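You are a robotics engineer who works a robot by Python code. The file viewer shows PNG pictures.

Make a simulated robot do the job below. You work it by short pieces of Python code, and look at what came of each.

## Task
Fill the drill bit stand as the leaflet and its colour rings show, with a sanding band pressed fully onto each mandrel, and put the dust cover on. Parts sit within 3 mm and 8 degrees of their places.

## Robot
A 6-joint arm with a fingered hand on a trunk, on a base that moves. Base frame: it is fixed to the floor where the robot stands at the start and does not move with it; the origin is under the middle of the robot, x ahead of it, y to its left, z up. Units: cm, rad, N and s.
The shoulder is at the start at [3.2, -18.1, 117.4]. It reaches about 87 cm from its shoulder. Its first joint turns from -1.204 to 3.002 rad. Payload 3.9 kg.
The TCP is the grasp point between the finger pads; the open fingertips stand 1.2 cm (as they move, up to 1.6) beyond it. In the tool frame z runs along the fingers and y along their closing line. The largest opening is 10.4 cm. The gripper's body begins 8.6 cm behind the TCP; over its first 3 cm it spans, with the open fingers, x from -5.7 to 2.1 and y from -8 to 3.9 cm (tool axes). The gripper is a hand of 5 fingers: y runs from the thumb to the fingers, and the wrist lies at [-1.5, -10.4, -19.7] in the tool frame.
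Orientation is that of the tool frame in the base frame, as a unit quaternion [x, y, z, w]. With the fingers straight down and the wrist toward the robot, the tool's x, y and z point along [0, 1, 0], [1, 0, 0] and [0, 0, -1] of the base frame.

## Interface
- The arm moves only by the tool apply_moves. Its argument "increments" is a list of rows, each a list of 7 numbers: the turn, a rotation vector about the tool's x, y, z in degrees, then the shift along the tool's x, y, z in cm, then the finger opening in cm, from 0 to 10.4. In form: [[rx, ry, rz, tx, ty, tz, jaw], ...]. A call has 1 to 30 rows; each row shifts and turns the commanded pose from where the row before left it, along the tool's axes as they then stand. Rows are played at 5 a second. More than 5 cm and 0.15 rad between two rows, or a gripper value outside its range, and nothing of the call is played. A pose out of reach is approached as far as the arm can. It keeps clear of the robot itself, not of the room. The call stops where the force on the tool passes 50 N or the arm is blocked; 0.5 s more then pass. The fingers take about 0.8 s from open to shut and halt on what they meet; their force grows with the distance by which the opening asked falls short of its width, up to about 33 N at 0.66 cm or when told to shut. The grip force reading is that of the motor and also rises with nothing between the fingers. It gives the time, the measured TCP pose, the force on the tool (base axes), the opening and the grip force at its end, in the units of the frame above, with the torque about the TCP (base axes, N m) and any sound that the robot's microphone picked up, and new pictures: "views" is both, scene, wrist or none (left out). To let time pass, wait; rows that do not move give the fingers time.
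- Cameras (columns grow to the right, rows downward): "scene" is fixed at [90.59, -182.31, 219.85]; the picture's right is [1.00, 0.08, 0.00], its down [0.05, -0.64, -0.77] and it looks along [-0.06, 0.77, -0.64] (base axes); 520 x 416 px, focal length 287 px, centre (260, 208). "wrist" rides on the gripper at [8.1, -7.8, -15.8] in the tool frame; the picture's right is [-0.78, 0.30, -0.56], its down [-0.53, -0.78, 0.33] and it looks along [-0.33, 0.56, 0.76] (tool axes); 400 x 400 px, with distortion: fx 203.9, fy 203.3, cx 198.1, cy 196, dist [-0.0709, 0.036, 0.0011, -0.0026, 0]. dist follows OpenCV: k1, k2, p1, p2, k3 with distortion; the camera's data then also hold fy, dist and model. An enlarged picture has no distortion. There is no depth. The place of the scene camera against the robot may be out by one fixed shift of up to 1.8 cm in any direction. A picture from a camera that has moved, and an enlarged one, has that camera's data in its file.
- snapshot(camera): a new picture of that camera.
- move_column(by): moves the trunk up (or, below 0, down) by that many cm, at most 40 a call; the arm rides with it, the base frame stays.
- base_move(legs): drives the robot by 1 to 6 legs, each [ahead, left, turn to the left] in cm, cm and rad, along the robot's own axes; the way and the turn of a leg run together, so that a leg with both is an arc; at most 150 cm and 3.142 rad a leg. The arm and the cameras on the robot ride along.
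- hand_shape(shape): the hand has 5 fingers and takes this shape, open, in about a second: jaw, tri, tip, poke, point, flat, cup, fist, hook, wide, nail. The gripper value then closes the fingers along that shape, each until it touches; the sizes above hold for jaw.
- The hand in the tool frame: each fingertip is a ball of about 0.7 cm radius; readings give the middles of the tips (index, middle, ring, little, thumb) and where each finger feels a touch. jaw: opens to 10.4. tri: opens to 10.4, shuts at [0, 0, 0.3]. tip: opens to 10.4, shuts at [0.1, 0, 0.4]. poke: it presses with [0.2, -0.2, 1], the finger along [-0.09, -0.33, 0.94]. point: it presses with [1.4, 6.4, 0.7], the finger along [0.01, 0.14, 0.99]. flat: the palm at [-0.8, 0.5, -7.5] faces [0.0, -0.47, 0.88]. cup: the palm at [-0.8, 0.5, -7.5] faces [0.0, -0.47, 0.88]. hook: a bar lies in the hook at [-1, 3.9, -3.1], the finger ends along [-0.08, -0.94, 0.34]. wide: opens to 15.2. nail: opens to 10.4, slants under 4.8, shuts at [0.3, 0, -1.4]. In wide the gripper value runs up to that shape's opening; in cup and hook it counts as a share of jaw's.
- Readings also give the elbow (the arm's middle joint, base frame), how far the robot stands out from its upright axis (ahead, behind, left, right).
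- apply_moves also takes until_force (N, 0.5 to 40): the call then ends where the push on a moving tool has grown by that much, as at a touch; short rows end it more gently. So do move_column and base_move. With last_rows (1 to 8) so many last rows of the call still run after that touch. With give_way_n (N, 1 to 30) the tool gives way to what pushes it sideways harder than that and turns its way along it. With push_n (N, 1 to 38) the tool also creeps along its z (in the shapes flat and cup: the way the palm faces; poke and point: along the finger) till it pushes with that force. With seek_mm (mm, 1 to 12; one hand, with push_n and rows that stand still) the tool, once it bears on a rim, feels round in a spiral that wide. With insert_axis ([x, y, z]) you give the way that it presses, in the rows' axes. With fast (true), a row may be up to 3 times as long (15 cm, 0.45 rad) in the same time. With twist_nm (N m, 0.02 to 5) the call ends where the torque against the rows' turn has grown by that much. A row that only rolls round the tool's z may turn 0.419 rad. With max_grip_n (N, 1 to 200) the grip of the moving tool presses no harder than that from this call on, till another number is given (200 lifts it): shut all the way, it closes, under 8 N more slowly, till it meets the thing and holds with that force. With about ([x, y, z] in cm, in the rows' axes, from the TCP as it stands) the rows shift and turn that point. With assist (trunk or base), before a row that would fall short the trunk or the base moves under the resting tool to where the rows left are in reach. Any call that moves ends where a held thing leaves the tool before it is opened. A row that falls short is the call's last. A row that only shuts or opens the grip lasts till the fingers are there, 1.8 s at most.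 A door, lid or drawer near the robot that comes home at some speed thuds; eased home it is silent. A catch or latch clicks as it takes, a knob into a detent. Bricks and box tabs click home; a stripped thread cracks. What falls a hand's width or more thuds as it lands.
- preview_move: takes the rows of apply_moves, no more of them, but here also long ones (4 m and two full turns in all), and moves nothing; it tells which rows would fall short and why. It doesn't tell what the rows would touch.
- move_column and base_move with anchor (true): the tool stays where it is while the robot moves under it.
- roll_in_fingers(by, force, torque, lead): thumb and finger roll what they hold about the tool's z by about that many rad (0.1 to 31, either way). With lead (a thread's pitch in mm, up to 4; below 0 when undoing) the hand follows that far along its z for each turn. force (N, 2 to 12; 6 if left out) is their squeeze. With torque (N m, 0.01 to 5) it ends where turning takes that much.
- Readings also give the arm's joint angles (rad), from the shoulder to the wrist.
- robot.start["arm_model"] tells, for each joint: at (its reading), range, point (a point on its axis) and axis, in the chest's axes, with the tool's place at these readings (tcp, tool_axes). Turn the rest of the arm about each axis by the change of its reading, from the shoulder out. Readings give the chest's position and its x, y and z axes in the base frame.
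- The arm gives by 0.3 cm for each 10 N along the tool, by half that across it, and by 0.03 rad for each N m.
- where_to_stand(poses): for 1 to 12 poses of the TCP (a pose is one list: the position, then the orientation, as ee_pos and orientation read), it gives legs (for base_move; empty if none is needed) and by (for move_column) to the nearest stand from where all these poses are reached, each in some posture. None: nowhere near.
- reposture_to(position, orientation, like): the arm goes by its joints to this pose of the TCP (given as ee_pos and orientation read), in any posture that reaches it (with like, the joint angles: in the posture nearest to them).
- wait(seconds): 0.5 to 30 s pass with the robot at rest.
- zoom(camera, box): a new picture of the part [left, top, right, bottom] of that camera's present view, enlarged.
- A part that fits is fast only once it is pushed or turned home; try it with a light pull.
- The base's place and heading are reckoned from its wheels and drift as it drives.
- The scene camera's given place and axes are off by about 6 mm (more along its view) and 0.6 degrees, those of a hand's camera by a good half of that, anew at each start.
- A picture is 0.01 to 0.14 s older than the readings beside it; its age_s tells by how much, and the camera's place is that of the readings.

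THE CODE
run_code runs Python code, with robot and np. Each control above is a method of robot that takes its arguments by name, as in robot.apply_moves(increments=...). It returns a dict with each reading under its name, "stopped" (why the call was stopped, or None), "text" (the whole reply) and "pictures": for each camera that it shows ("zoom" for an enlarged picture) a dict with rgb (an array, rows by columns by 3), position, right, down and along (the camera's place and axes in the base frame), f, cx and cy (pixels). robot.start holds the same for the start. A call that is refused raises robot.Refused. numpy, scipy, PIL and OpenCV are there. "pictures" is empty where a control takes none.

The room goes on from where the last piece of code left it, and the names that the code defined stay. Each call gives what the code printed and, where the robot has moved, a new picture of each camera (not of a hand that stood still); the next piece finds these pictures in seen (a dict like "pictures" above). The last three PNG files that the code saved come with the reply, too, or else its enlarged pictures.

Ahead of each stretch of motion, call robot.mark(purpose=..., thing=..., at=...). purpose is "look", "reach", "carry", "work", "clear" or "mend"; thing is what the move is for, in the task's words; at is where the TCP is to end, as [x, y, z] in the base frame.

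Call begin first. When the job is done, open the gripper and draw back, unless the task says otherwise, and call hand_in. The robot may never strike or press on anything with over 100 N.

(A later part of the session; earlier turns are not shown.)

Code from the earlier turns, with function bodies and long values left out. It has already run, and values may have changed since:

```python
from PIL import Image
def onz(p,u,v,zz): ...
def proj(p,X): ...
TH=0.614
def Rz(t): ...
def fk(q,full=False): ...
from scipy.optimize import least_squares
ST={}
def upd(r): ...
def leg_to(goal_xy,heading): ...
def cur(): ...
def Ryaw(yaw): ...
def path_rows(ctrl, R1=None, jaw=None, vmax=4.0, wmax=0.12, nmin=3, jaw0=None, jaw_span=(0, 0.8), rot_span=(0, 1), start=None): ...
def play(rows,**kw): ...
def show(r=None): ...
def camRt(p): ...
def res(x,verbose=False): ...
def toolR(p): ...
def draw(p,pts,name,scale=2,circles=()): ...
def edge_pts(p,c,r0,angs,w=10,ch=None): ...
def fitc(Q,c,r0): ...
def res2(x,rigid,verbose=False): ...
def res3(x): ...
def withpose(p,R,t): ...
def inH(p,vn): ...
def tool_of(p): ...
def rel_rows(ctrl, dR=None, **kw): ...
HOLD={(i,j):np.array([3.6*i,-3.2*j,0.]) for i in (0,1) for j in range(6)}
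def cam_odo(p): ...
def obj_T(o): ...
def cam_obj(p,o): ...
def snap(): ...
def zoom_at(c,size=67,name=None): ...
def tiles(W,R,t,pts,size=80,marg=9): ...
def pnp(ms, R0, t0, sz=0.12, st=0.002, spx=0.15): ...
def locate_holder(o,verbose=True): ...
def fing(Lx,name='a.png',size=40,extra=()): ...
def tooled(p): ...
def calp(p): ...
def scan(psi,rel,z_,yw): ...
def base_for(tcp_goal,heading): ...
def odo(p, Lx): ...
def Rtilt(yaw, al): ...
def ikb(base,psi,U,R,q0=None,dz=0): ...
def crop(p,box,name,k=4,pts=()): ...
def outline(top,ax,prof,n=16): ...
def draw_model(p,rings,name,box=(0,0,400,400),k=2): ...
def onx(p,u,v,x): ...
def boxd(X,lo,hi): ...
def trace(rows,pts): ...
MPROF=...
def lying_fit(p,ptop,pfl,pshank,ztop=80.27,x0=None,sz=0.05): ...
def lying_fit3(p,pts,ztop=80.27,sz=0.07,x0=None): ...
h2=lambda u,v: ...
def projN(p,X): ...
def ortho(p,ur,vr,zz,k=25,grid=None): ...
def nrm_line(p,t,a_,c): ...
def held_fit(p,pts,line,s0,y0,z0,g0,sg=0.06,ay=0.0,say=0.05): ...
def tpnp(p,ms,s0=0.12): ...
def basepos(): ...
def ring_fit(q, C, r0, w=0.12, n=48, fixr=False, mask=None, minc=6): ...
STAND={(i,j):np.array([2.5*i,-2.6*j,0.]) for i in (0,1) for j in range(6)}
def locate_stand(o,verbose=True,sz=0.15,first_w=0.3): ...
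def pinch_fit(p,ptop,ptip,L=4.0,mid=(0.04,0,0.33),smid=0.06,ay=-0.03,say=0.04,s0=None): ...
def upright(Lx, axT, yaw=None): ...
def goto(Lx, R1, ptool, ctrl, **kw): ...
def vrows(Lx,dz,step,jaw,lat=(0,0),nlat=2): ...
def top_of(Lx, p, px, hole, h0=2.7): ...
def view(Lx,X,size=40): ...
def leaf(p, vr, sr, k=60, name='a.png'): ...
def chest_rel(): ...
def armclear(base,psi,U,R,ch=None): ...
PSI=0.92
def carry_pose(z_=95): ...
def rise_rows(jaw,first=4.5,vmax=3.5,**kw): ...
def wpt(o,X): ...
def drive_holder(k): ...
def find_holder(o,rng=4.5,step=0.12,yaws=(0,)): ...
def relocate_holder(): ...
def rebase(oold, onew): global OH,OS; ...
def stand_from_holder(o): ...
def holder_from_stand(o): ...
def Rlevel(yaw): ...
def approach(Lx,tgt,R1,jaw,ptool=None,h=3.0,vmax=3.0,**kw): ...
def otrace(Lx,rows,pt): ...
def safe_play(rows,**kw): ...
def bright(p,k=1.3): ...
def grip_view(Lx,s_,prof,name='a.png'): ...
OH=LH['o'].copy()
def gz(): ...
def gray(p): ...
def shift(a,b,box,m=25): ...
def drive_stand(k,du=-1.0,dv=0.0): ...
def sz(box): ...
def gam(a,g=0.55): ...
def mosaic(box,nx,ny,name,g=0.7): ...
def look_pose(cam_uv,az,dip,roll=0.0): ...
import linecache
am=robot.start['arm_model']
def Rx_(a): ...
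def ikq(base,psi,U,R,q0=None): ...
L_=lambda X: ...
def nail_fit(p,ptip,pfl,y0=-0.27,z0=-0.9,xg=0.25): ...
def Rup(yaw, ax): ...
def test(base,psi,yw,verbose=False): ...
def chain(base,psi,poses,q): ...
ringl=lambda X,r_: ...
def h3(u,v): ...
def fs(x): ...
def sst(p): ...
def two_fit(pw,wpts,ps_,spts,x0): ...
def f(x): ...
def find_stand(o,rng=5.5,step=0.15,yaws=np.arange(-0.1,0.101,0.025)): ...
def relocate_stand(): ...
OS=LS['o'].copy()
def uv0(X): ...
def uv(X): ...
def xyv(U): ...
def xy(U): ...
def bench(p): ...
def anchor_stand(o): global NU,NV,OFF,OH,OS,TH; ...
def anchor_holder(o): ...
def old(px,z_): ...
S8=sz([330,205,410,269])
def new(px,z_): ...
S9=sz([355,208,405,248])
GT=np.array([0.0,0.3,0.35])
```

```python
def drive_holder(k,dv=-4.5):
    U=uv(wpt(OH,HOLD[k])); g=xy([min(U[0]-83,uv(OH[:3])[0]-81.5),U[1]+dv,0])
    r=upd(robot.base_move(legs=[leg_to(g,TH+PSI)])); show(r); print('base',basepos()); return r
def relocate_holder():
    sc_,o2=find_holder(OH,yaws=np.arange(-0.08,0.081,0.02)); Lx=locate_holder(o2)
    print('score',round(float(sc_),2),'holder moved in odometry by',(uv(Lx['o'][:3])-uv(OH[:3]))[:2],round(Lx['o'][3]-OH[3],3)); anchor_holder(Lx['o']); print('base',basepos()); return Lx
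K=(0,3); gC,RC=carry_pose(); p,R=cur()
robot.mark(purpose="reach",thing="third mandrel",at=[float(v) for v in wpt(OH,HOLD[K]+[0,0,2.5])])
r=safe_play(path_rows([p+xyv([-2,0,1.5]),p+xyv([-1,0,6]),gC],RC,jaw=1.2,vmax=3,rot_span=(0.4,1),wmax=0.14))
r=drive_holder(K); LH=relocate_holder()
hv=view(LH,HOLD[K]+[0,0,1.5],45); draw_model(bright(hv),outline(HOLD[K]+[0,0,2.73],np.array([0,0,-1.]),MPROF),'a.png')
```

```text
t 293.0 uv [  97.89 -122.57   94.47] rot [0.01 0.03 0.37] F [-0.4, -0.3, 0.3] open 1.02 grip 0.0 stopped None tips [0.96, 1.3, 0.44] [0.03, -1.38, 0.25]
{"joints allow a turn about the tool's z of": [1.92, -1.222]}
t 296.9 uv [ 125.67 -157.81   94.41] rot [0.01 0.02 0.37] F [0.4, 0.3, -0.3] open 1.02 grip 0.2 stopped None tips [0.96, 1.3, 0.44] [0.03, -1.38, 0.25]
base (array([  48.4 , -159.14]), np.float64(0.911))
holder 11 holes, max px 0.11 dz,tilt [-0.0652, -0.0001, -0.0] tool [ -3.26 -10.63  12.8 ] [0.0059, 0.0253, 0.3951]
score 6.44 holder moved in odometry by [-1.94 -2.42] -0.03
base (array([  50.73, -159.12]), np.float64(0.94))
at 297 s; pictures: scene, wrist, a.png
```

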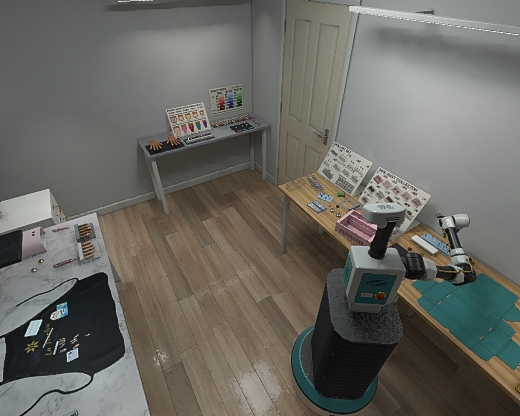

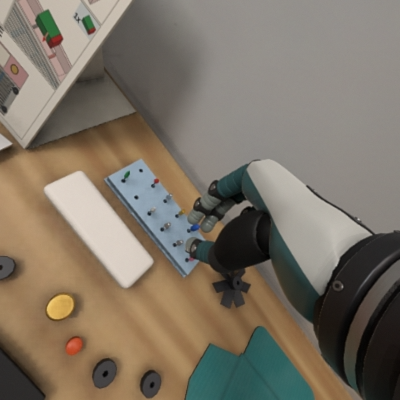

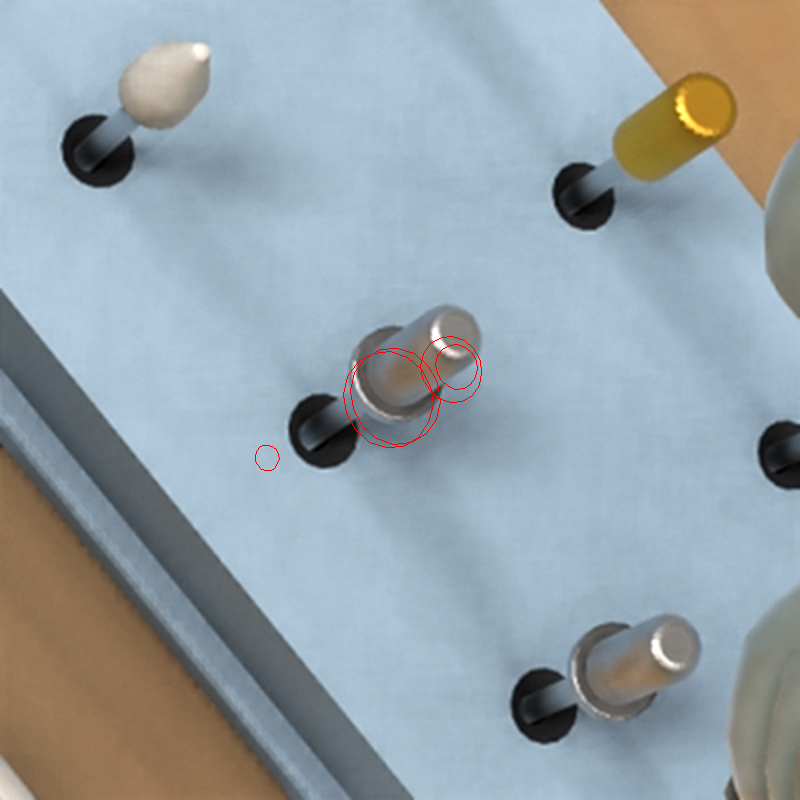

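```python
def top_at(p,px,zt): return onz(p,*h2(*px),zt)
top=top_at(hv,(456,333),2.73); print(top-HOLD[K])
tg=HOLD[K]+(top-HOLD[K])*[0.6,0.6,0]+[0,0,2.25]
rows=approach(LH,tg,Rlevel(0.65),1.0,ptool=GT,h=2.0); print(otrace(LH,rows,GT)-HOLD[K])
r=safe_play(rows,max_grip_n=4)
LH=locate_holder(LH['o']); print('grip point',LH['tt']+LH['Rt']@GT-HOLD[K],'want',tg-HOLD[K])
def gview(s_=0.5,prof=MPROF,name='a.png',size=44,G_=None):
    p=tooled(zoom_at((197,230),size)); draw_model(bright(p),outline((GT if G_ is None else G_)-[0,0,s_],np.array([0,0,1.]),prof),name); return p
gv=gview()
```

```text
[0.19 0.21 2.73]
[[-2.15 -0.64 11.22]
 [-1.   -0.25  9.  ]
 [-0.15  0.04  6.28]
 [ 0.11  0.13  3.76]
 [ 0.11  0.13  2.78]
 [ 0.11  0.13  2.25]]
t 298.3 uv [ 130.93 -154.54   84.12] rot [-0.    0.    0.65] F [0.2, -0.2, -0.2] open 0.89 grip 0.0 stopped None tips [0.88, 1.23, 0.35] [0.03, -1.32, 0.35]
{"joints allow a turn about the tool's z of": [1.745, -0.698]}
holder 8 holes, max px 0.12 dz,tilt [-0.0347, -0.0007, 0.0006] tool [-0.09 -9.71  2.43] [-0.0007, 0.0, 0.6497]
grip point [0.15 0.07 2.08] want [0.11 0.13 2.25]
at 298 s; pictures: scene, wrist, a.png
```

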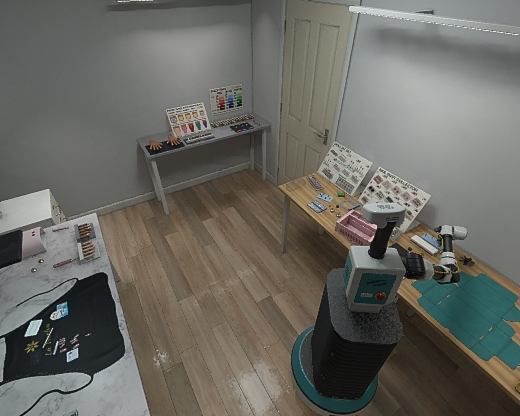

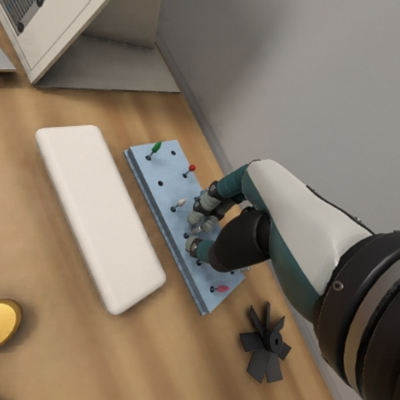

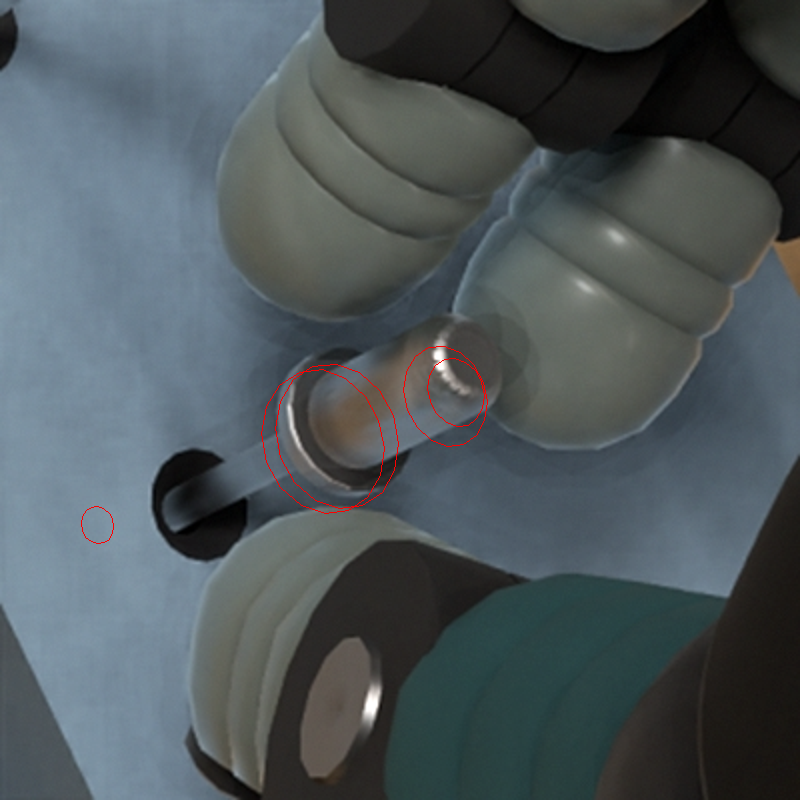

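```python
r=play([[0,0,0,0,0,-0.1,0.5],[0,0,0,0,0,0,0],[0,0,0,0,0,0,0],[0,0,0,0,0,0,0]],max_grip_n=4); show(r); print(r['fingertips'])
LH=locate_holder(LH['o']); print('grip point',LH['tt']+LH['Rt']@GT-HOLD[K]); gv=gview()
```

```text
t 299.8 uv [ 130.88 -154.4    84.36] rot [-0.    0.    0.65] F [-0.9, -0.6, 0.4] open 0.0 grip 3.8 stopped None tips [0.84, 0.31, 0.39] [0.0, -0.38, 0.15]
{'mean force': [0.01, 0.0, 0.23], 'touch': [[0.22, 0.45, -0.05], [-0.24, 0.59, 0.12], None, None, [0.04, 0.2, 0.27]], "joints allow a turn about the tool's z of": [1.745, -0.698]}
[[0.84, 0.31, 0.39], [-0.93, 0.16, 0.28], [-2.53, -0.66, -5.97], [-3.65, -0.84, -6.6], [0.0, -0.38, 0.15]]
holder 10 holes, max px 0.17 dz,tilt [-0.1226, -0.0014, 0.0007] tool [-0.08 -9.69  2.61] [-0.0007, 0.0003, 0.648]
grip point [0.15 0.09 2.26]
at 300 s; pictures: scene, wrist, a.png
```

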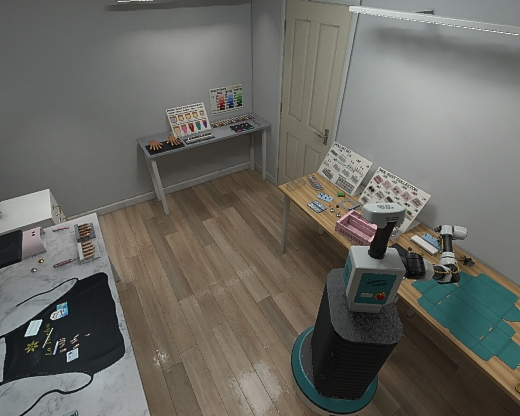

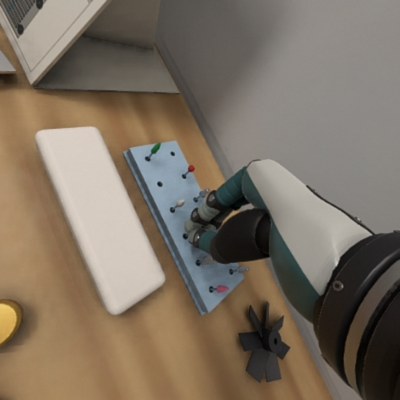

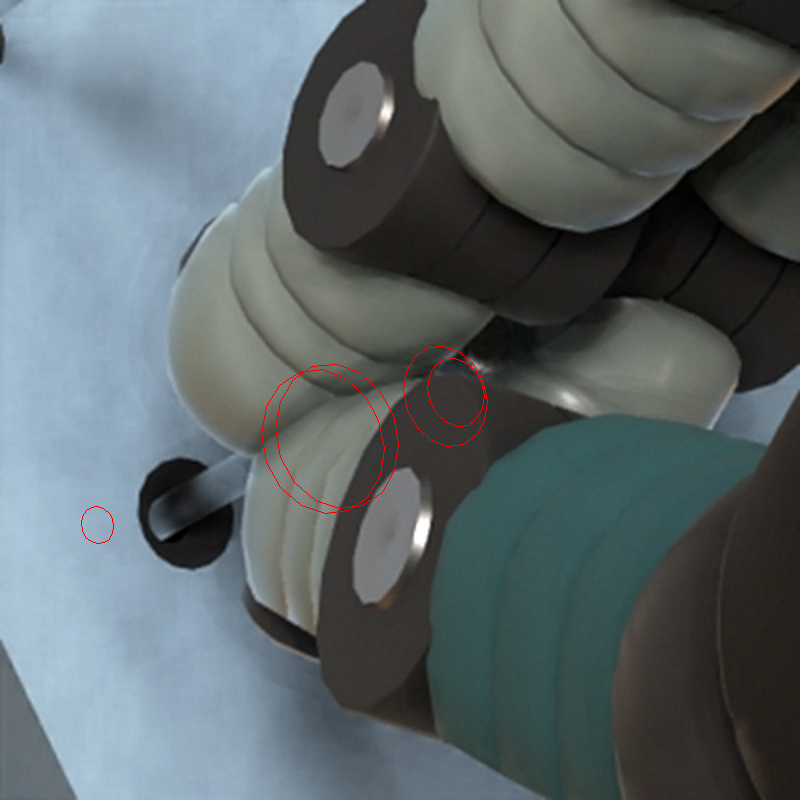

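```python
r=play([[0,0,0,0,0,0,0.5],[0,0,0,0,0,0.15,0.5]],max_grip_n=1.5)
r=play([[0,0,0,0,0,0,0]]*5,max_grip_n=1.5); show(r); print(r['fingertips'])
LH=locate_holder(LH['o']); print('grip point',LH['tt']+LH['Rt']@GT-HOLD[K]); gv=gview()
```

```text
t 302.4 uv [ 131.01 -154.38   84.12] rot [-0.01 -0.    0.65] F [0.2, 0.1, 0.4] open 0.02 grip 1.6 stopped None tips [0.88, 0.63, 0.37] [0.04, -0.35, 0.34]
{'mean force': [-0.14, -0.15, 0.09], 'touch': [[0.37, 0.62, 0.02], [-0.32, 0.67, 0.18], None, None, None], "joints allow a turn about the tool's z of": [1.745, -0.698]}
[[0.88, 0.63, 0.37], [-0.88, 0.67, 0.34], [-2.52, -0.76, -5.82], [-3.67, -0.8, -6.42], [0.04, -0.35, 0.34]]
Traceback (most recent call last):
  File "code209", line 3, in <module>
    LH=locate_holder(LH['o']); print('grip point',LH['tt']+LH['Rt']@GT-HOLD[K]); gv=gview()
  File "code31", line 46, in locate_holder
    R,t,e,x=pnp(ms,R0,t0)
            ~~~^^^^^^^^^^
  File "code31", line 30, in pnp
    s=least_squares(f,np.zeros(6)); s=least_squares(f,s.x,loss='soft_l1')
  File "code31", line 29, in f
    R,t=mk(x); return np.r_[np.concatenate([(pj(R,t,p,X)-c)/spx for p,X,c in ms]),x[2]/sz,x[3:5]/st,x[5]/0.1,x[:2]/5]
                            ~~~~~~~~~~~~~~^^^^^^^^^^^^^^^^^^^^^^^^^^^^^^^^^^^^^^^
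ValueError: need at least one array to concatenate
at 303 s; pictures: scene, wrist, 790_zoom.png, 791_zoom.png, 792_zoom.png
```

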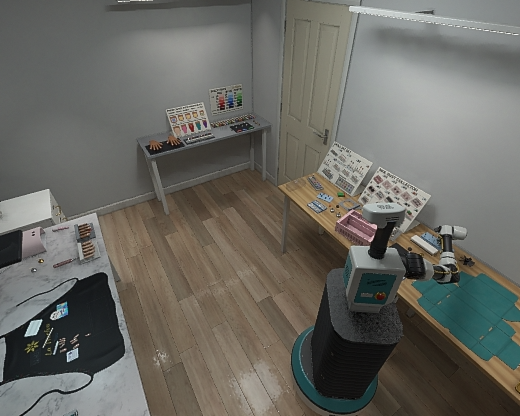

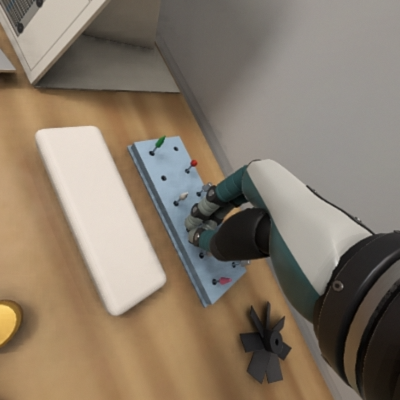

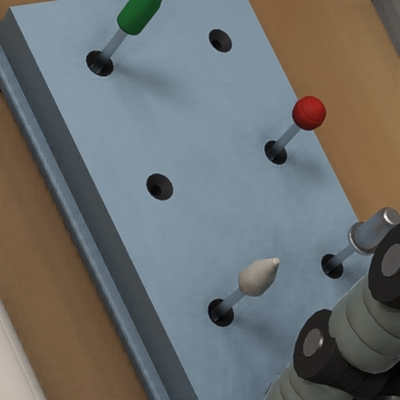

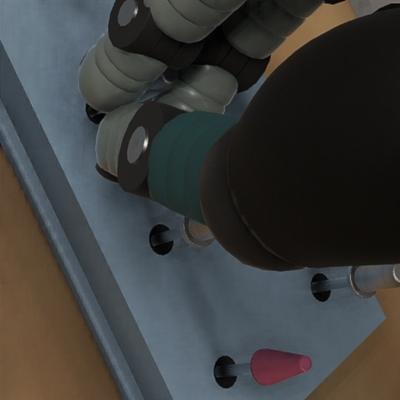

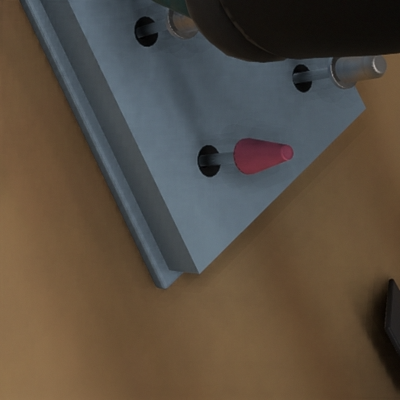

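```python
o_prev=LH['o'].copy()
sc_,o2=find_holder(o_prev,rng=2,step=0.06,yaws=np.arange(-0.08,0.081,0.01)); LH=locate_holder(o2)
print('moved',uv(LH['o'][:3])-uv(o_prev[:3]),LH['o'][3]-o_prev[3],'hole moved',uv(wpt(LH['o'],HOLD[K]))-uv(wpt(o_prev,HOLD[K])))
print('hole in tool',LH['Rt'].T@(HOLD[K]-LH['tt'])); gv=gview()
```

```text
holder 10 holes, max px 0.59 dz,tilt [-0.0201, -0.0012, -0.0012] tool [ -0.77 -10.19   2.44] [-0.0005, -0.0, 0.6491]
moved [0.71 0.5  0.  ] -0.0019303990592715037 hole moved [0.7 0.5 0. ]
hole in tool [0.   0.97 2.43]
at 308 s; pictures: a.png
```

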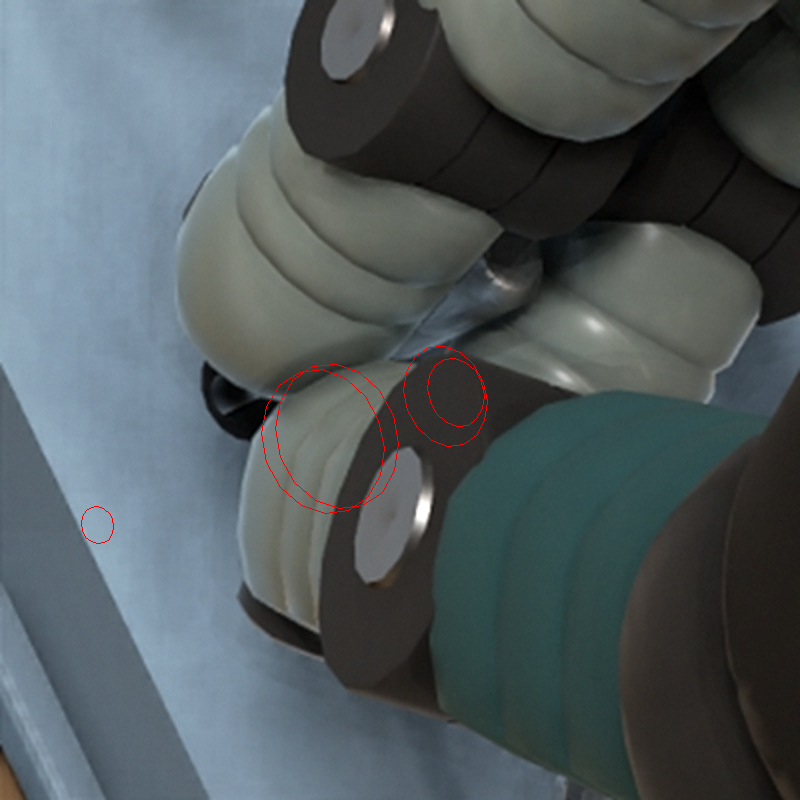

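```python
anchor_holder(LH['o']); g=wpt(OS,STAND[(1,4)]+[0,0,2.5])
robot.mark(purpose="carry",thing="third mandrel",at=[float(v) for v in g])
rows=vrows(LH,1.8,0.6,0.0)
p,R=cur(); p2=p+R.apply(np.sum(np.array(rows)[:,3:6],0)); gC,RC=carry_pose(92)
rows+=path_rows([p2+[0,0,3.5],np.r_[0.5*(p2+gC)[:2],gC[2]],gC],RC,jaw=0.0,jaw0=0.0,vmax=3.0,rot_span=(0.3,1),start=(p2,R))
r=safe_play(rows); print(r['fingertips'])
gv=gview(0.65,G_=np.array([0,1.0,0.35]),size=50)
```

```text
t 310.4 uv [ 127.01 -156.28   92.28] rot [-0.   -0.    0.41] F [0.0, -0.6, -0.3] open 0.02 grip 1.3 stopped None tips [0.88, 0.63, 0.37] [0.04, -0.35, 0.34]
{'touch': [[0.41, 0.6, 0.05], [-0.21, 0.67, 0.18], None, None, None], "joints allow a turn about the tool's z of": [1.92, -1.222]}
[[0.88, 0.63, 0.37], [-0.88, 0.67, 0.34], [-2.52, -0.76, -5.82], [-3.67, -0.8, -6.42], [0.04, -0.35, 0.34]]
at 310 s; pictures: scene, wrist, a.png
```

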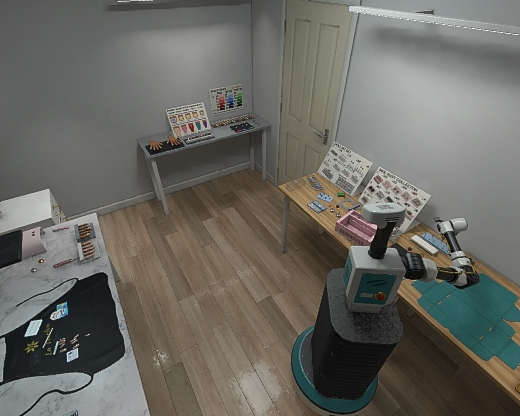

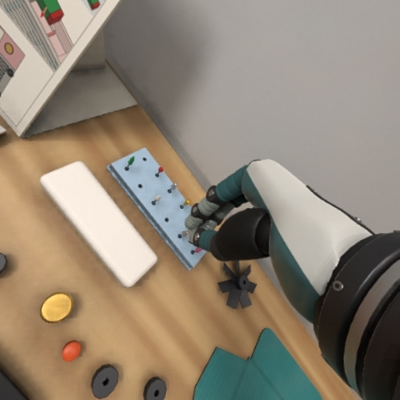

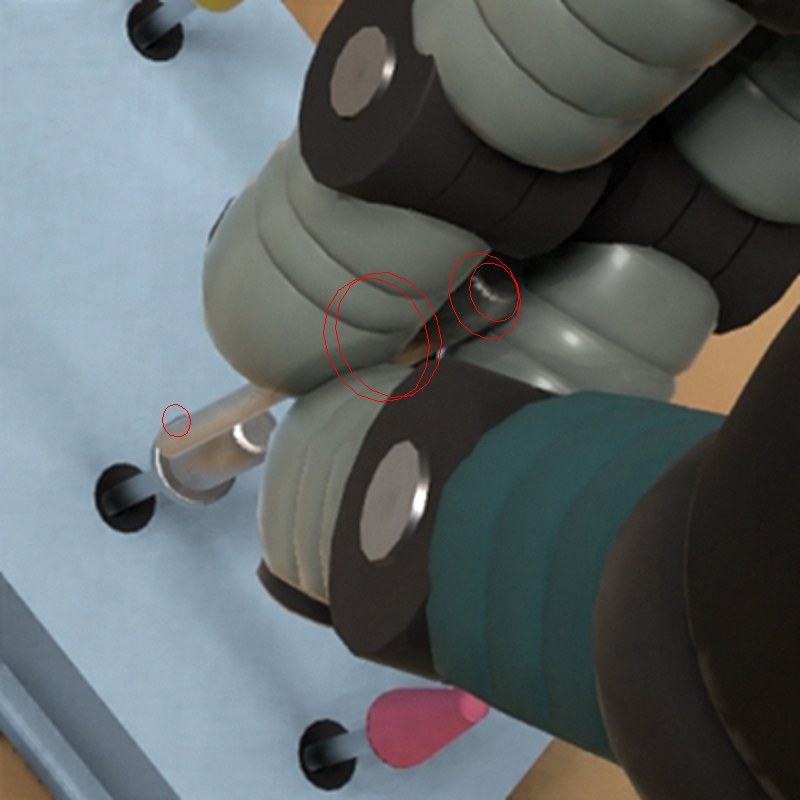

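```python
def drive_stand(k,du=-1.5,dv=0.0,psi=PSI):
    U=uv(wpt(OS,STAND[k])); g=base_for(xy([U[0]+du,U[1]+dv,95]),TH+psi)
    r=upd(robot.base_move(legs=[leg_to(g,TH+psi)])); show(r); print('base',basepos()); return r
def relocate_stand():
    sc_,o2=find_stand(OS); Lx=locate_stand(o2)
    print('score',round(float(sc_),2),'stand moved in odometry by',uv(Lx['o'][:3])[:2]-uv(OS[:3])[:2],round(Lx['o'][3]-OS[3],3)); anchor_stand(Lx['o']); print('base',basepos()); return Lx
r=drive_stand((1,4),du=-3)
gv=gview(0.65,G_=np.array([0,1.0,0.35]),size=50)
LS=relocate_stand()
```

```text
t 315.4 uv [106.43 -61.39  92.21] rot [-0.   -0.    0.38] F [0.2, 0.1, 0.2] open 0.02 grip 1.7 stopped None tips [0.88, 0.63, 0.37] [0.04, -0.35, 0.34]
{'touch': [[0.43, 0.61, 0.11], [-0.33, 0.69, 0.18], None, None, None]}
base (array([ 29.19, -62.84]), np.float64(0.916))
stand 12 rings, max px 0.12 dz,tilt [0.0759, -0.0004, -0.0004] tool [ -0.8  -10.33   9.52] [0.0017, -0.0003, 0.6434]
score 0.58 stand moved in odometry by [-0.24 -1.12] -0.001
base (array([ 29.43, -61.76]), np.float64(0.916))
at 316 s; pictures: scene, wrist, a.png
```

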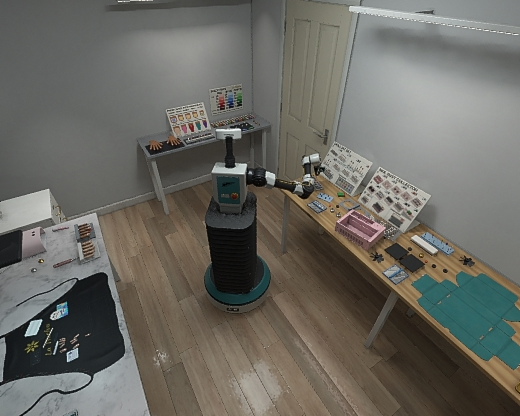

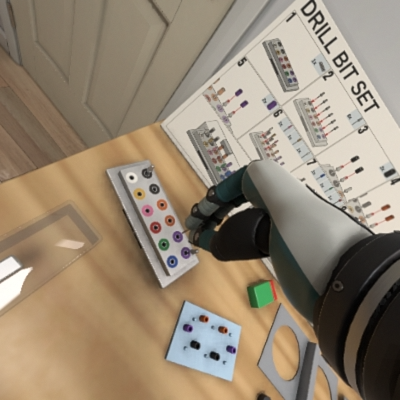

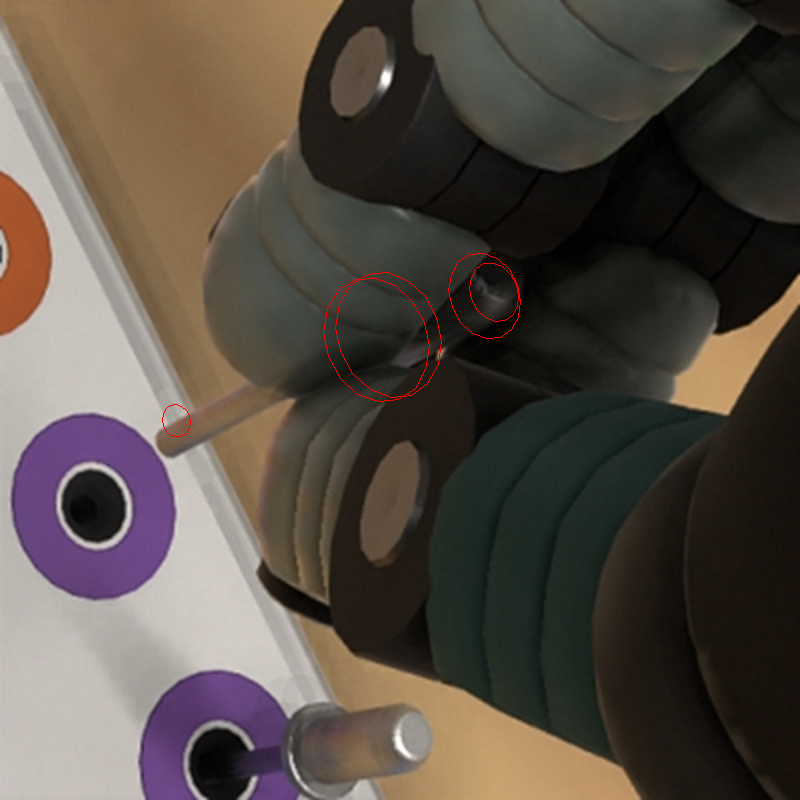

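```python
def clamp_fit(p,ptop,ptip,L=4.0,x0=0.02):
    def mk(x): return x[:3],np.array([x[3],x[4],np.sqrt(1-x[3]**2-x[4]**2)])
    def f(x):
        t,a_=mk(x); return np.r_[(proj(p,t)-ptop)/1.5,(proj(p,t+a_*(L-0.05))-ptip)/0.7,(t[0]+0.4*a_[0]-x0)/0.04,x[3]/0.03,x[4]/0.1]
    s=least_squares(f,[0,1,-0.3,0,0]); return (*mk(s.x),s.fun)
topH,axH,e=clamp_fit(gv,h2(493,289),h2(167,444)); tipH=topH+4*axH; print(topH,axH,tipH,e)
KS=(1,4); R1=upright(LS,axH,0.12)
rows=goto(LS,R1,tipH,[STAND[KS]+[0,0,5],STAND[KS]+[0,0,3],STAND[KS]+[0,0,0.9]],jaw=0,vmax=2.0,rot_span=(0,0.7)); print(otrace(LS,rows,tipH)-STAND[KS])
r=safe_play(rows); LS=locate_stand(OS,sz=0.3); print('tip',LS['tt']+LS['Rt']@tipH-STAND[KS],'axis',LS['Rt']@axH)
k21=bright(tooled(zoom_at((188,232),44))); draw_model(k21,outline(topH,axH,MPROF),'a.png')
S6=sst(sz([314,178,326,188])); Image.fromarray(gam(S6['rgb'],0.8)).resize((1040,832),Image.BICUBIC).save('b.png'); print(proj(S6,STAND[KS])*2+0.5,proj(S6,LS['tt']+LS['Rt']@tipH)*2+0.5)
```

```text
[ 0.02  1.01 -0.31] [ 0.   -0.06  1.  ] [0.03 0.77 3.69] [-0.02  0.03  0.02 -0.01  0.02  0.1  -0.59]
[[-2.33  0.52  5.69]
 [-1.76  0.43  5.41]
 [-1.12  0.32  4.93]
 [-0.58  0.2   4.24]
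 [-0.23  0.09  3.42]
 [-0.05  0.    2.6 ]
 [-0.01  0.    1.85]
 [-0.    0.    1.26]
 [-0.    0.    0.9 ]]
t 317.7 uv [109.03 -61.19  87.14] rot [-0.01 -0.06 -0.14] F [0.2, 0.1, 0.2] open 0.02 grip 1.6 stopped None tips [0.88, 0.63, 0.37] [0.04, -0.35, 0.34]
{"joints allow a turn about the tool's z of": [1.222, -1.571]}
stand 11 rings, max px 0.16 dz,tilt [0.077, -0.0001, -0.0002] tool [  1.5  -10.59   4.53] [-0.004, -0.0602, 0.124]
tip [-0.01 -0.06  0.9 ] axis [ 0. -0. -1.]
[481.87 447.04] [487.15 419.55]
at 318 s; pictures: scene, wrist, a.png, b.png
```

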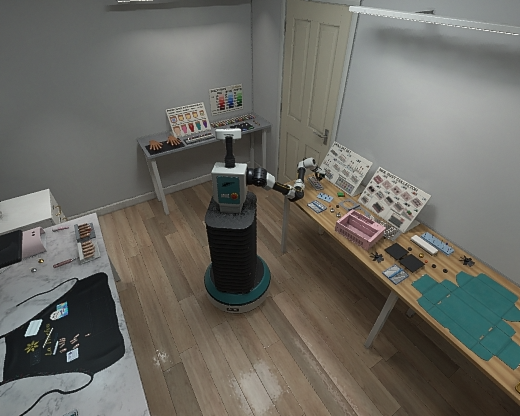

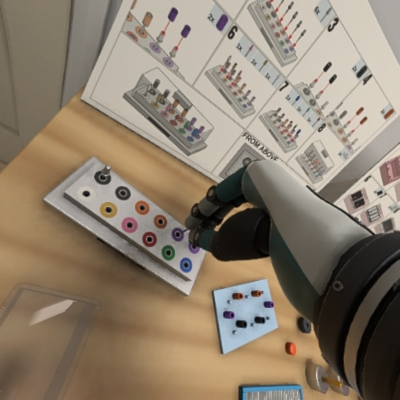

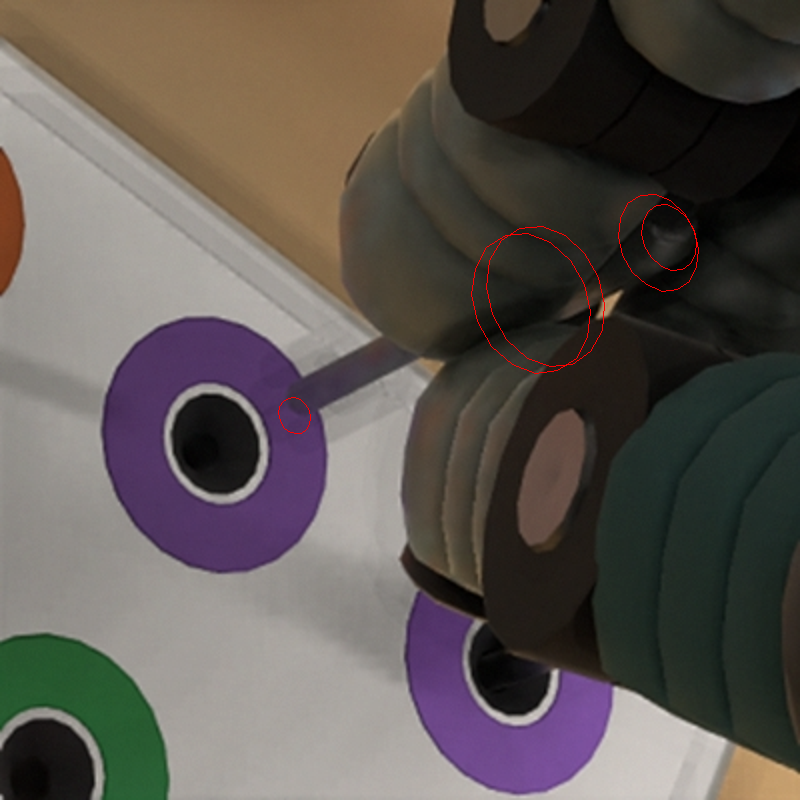

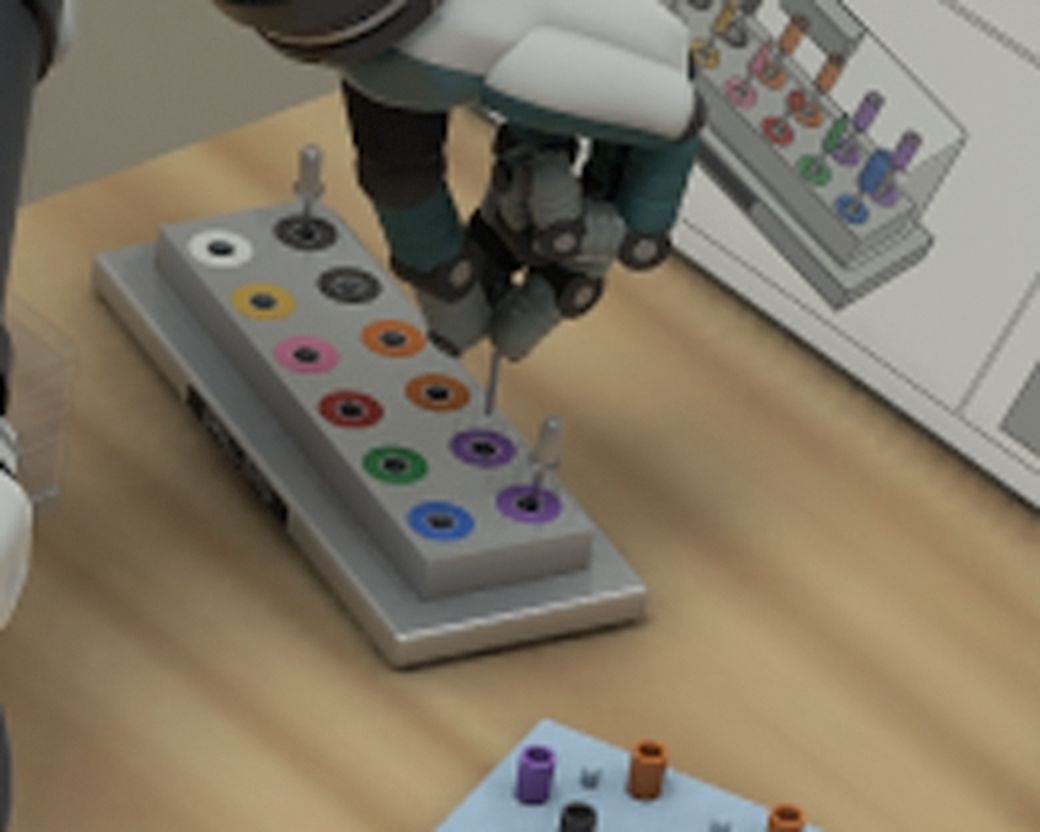

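```python
r=play(vrows(LS,-2.3,0.23,0,lat=(-0.05,0.02)),until_force=2.5); show(r)
LS=locate_stand(OS); print('tip',LS['tt']+LS['Rt']@tipH-STAND[KS],'hole in tool',LS['Rt'].T@(STAND[KS]-LS['tt']),'stand',uv(LS['o'][:3]))
k21=bright(tooled(zoom_at((192,230),44))); draw_model(k21,outline(topH,axH,MPROF),'a.png')
```

```text
t 320.2 uv [108.93 -61.08  84.87] rot [-0.01 -0.06 -0.14] F [0.1, -0.3, 0.2] open 0.02 grip 2.0 stopped None tips [0.88, 0.63, 0.37] [0.04, -0.35, 0.34]
{"joints allow a turn about the tool's z of": [1.222, -1.571]}
stand 10 rings, max px 0.67 dz,tilt [0.1291, 0.0001, 0.0001] tool [  1.42 -10.48   2.25] [-0.0035, -0.059, 0.1245]
tip [-0.1   0.05 -1.38] hole in tool [-0.04  0.95  2.31] stand [110.21 -50.61  82.75]
at 320 s; pictures: scene, wrist, a.png
```

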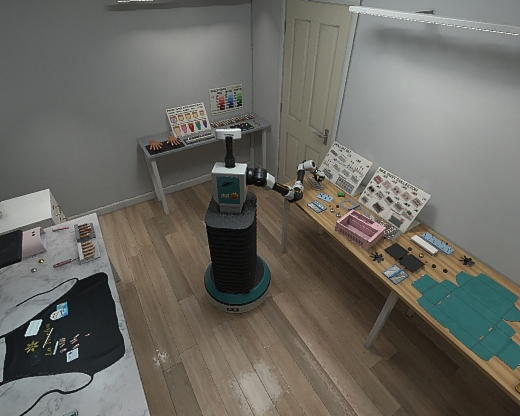

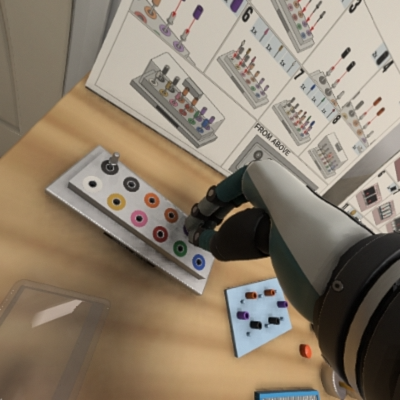

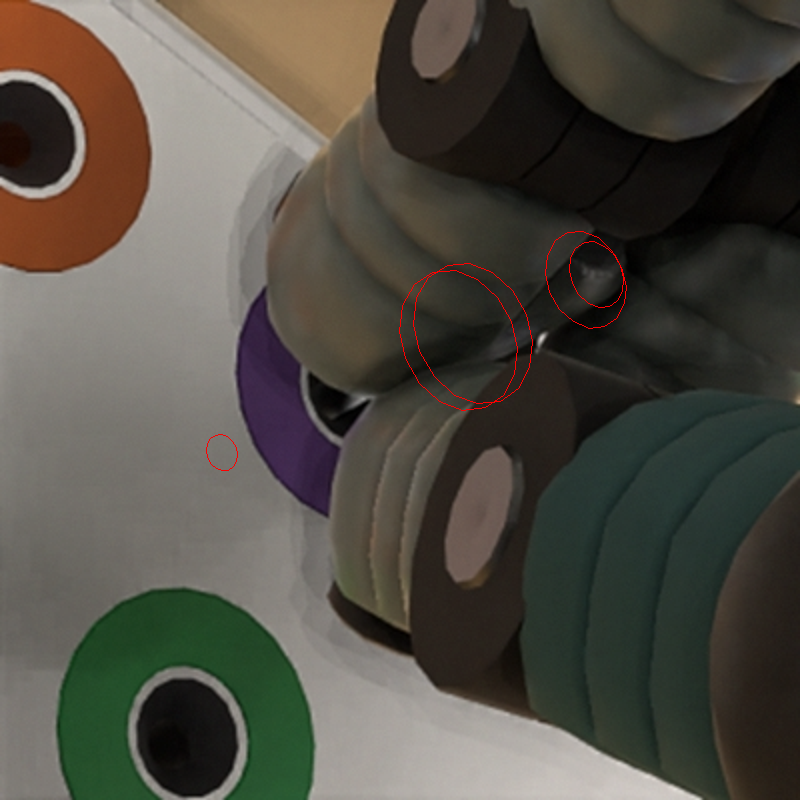

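```python
import inspect
W=snap()
from PIL import Image
Image.fromarray(W['rgb']).resize((800,800),Image.LANCZOS).save('a.png')
p=zoom_at((200,230),110); Image.fromarray(bright(p)['rgb'] if isinstance(bright(p),dict) else bright(p)).resize((800,800),Image.LANCZOS).save('b.png')
p=sz([310,172,330,192]); Image.fromarray(p['rgb']).save('c.png')
```

```text
at 320 s; pictures: a.png, b.png, c.png
```

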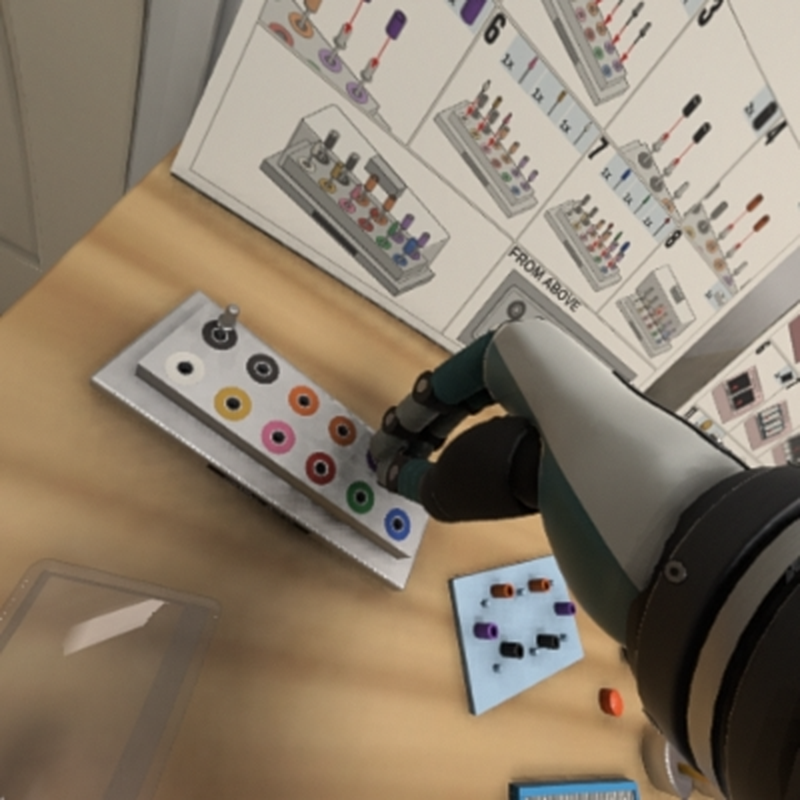

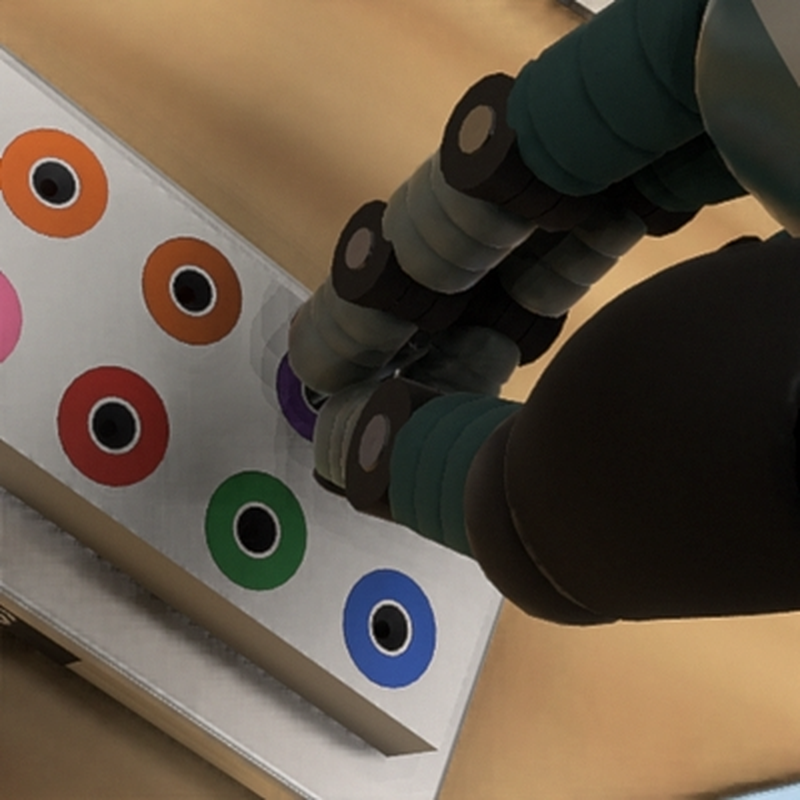

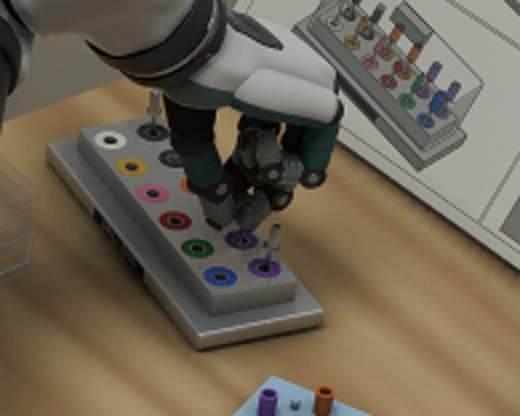

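```python
S0=sz([310,172,330,192])
p,R=cur()
robot.mark(purpose='clear',thing='third mandrel',at=[float(x) for x in p])
r=play([[0,0,0,0,0,0,0.5],[0,0,0,0,0,0,0.9]]); show(r); print(ST['fingertips'])
L2=locate_stand(LS['o'])
print('tool moved rel. stand',L2['tt']-LS['tt'])
p=zoom_at((200,230),70); Image.fromarray(bright(p)['rgb']).resize((800,800),Image.LANCZOS).save('b.png')
S1=sz([310,172,330,192]); Image.fromarray(np.hstack([S0['rgb'],S1['rgb']])).save('c.png')
```

```text
t 321.9 uv [108.92 -61.1   84.85] rot [-0.01 -0.06 -0.14] F [0.3, 0.7, 0.4] open 1.03 grip 0.0 stopped None tips [0.9, 1.21, 0.4] [-0.02, -1.19, 0.3]
{'mean force': [-0.16, -0.38, -0.1], 'touch': [[0.32, 1.29, 0.49], [-0.18, 1.29, 0.4], None, None, None], "joints allow a turn about the tool's z of": [1.222, -1.571]}
[[0.9, 1.21, 0.4], [-0.85, 1.3, 0.37], [-2.53, -0.74, -5.45], [-3.75, -0.81, -6.1], [-0.02, -1.19, 0.3]]
stand 11 rings, max px 0.73 dz,tilt [0.1433, -0.0005, -0.0003] tool [  1.42 -10.48   2.27] [-0.0039, -0.0596, 0.1248]
tool moved rel. stand [-0.   -0.01  0.02]
at 322 s; pictures: scene, wrist, b.png, c.png
```

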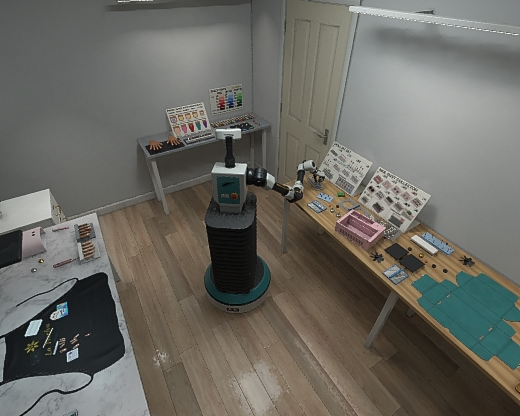

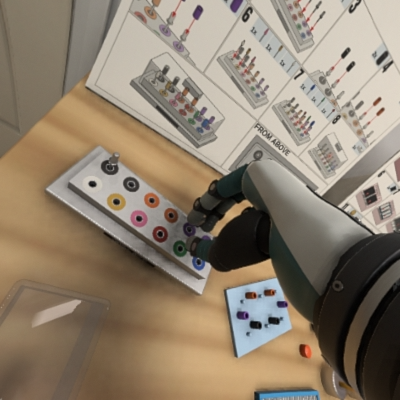

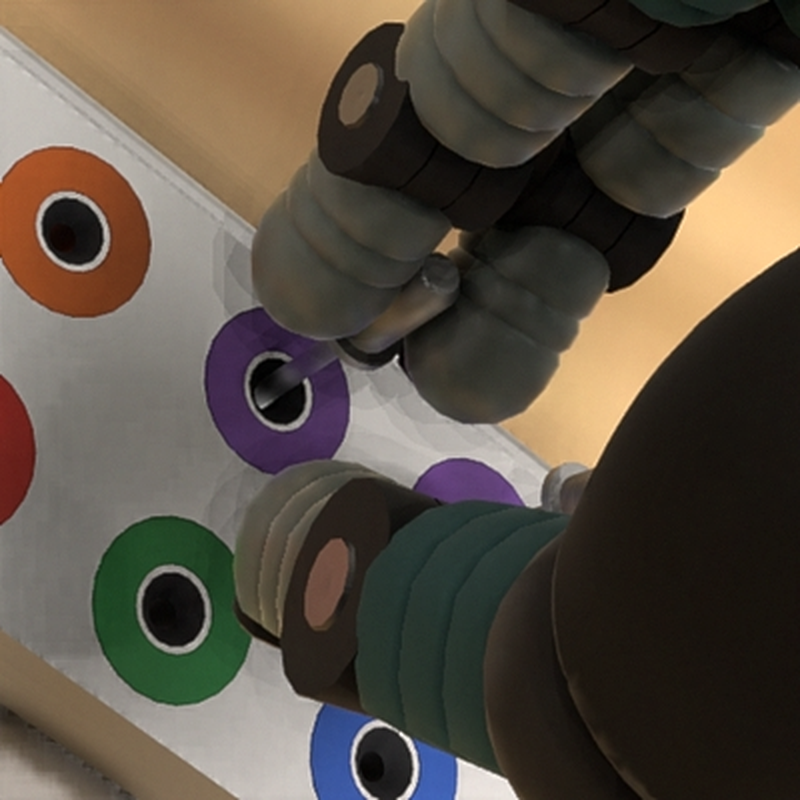

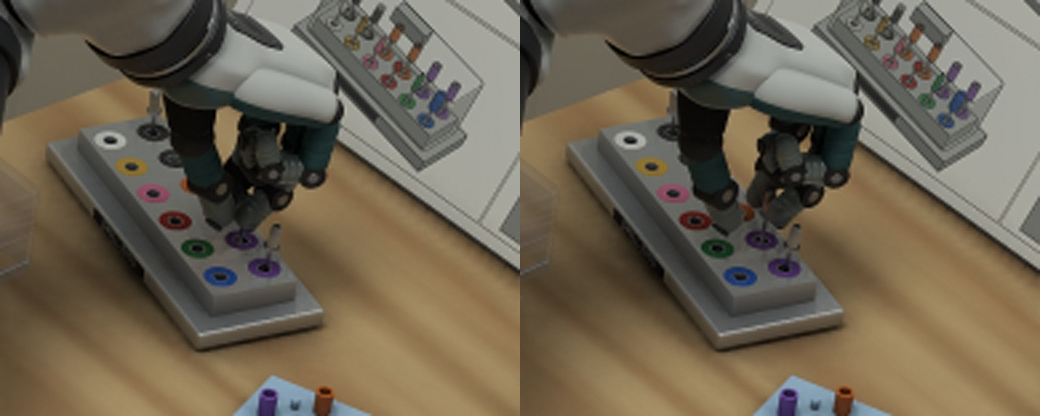

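```python
r=play([[0,0,0,0,0,0,1.5],[0,0,0,0,0,0,2.2],[0,0,0,0,0,0,3.0]]); show(r); print(ST['fingertips'])
L2=locate_stand(LS['o'])
print('tool moved rel. stand',L2['tt']-LS['tt'])
p=zoom_at((200,230),70); Image.fromarray(bright(p)['rgb']).resize((800,800),Image.LANCZOS).save('b.png')
S1=sz([310,172,330,192]); Image.fromarray(np.hstack([S0['rgb'],S1['rgb']])).save('c.png')
```

```text
t 323.2 uv [108.93 -61.11  84.85] rot [-0.01 -0.06 -0.14] F [-0.8, -0.4, -0.1] open 2.89 grip 0.0 stopped None tips [0.91, 2.24, 0.36] [-0.04, -2.25, 0.23]
{'mean force': [-0.09, -0.03, -0.03], "joints allow a turn about the tool's z of": [1.222, -1.571]}
[[0.91, 2.24, 0.36], [-0.89, 2.23, 0.46], [-2.53, -0.74, -5.45], [-3.75, -0.81, -6.1], [-0.04, -2.25, 0.23]]
stand 11 rings, max px 0.6 dz,tilt [0.1607, -0.0004, 0.0007] tool [  1.43 -10.48   2.28] [-0.0038, -0.0587, 0.1244]
tool moved rel. stand [ 0.01 -0.    0.03]
at 323 s; pictures: scene, wrist, b.png, c.png
```

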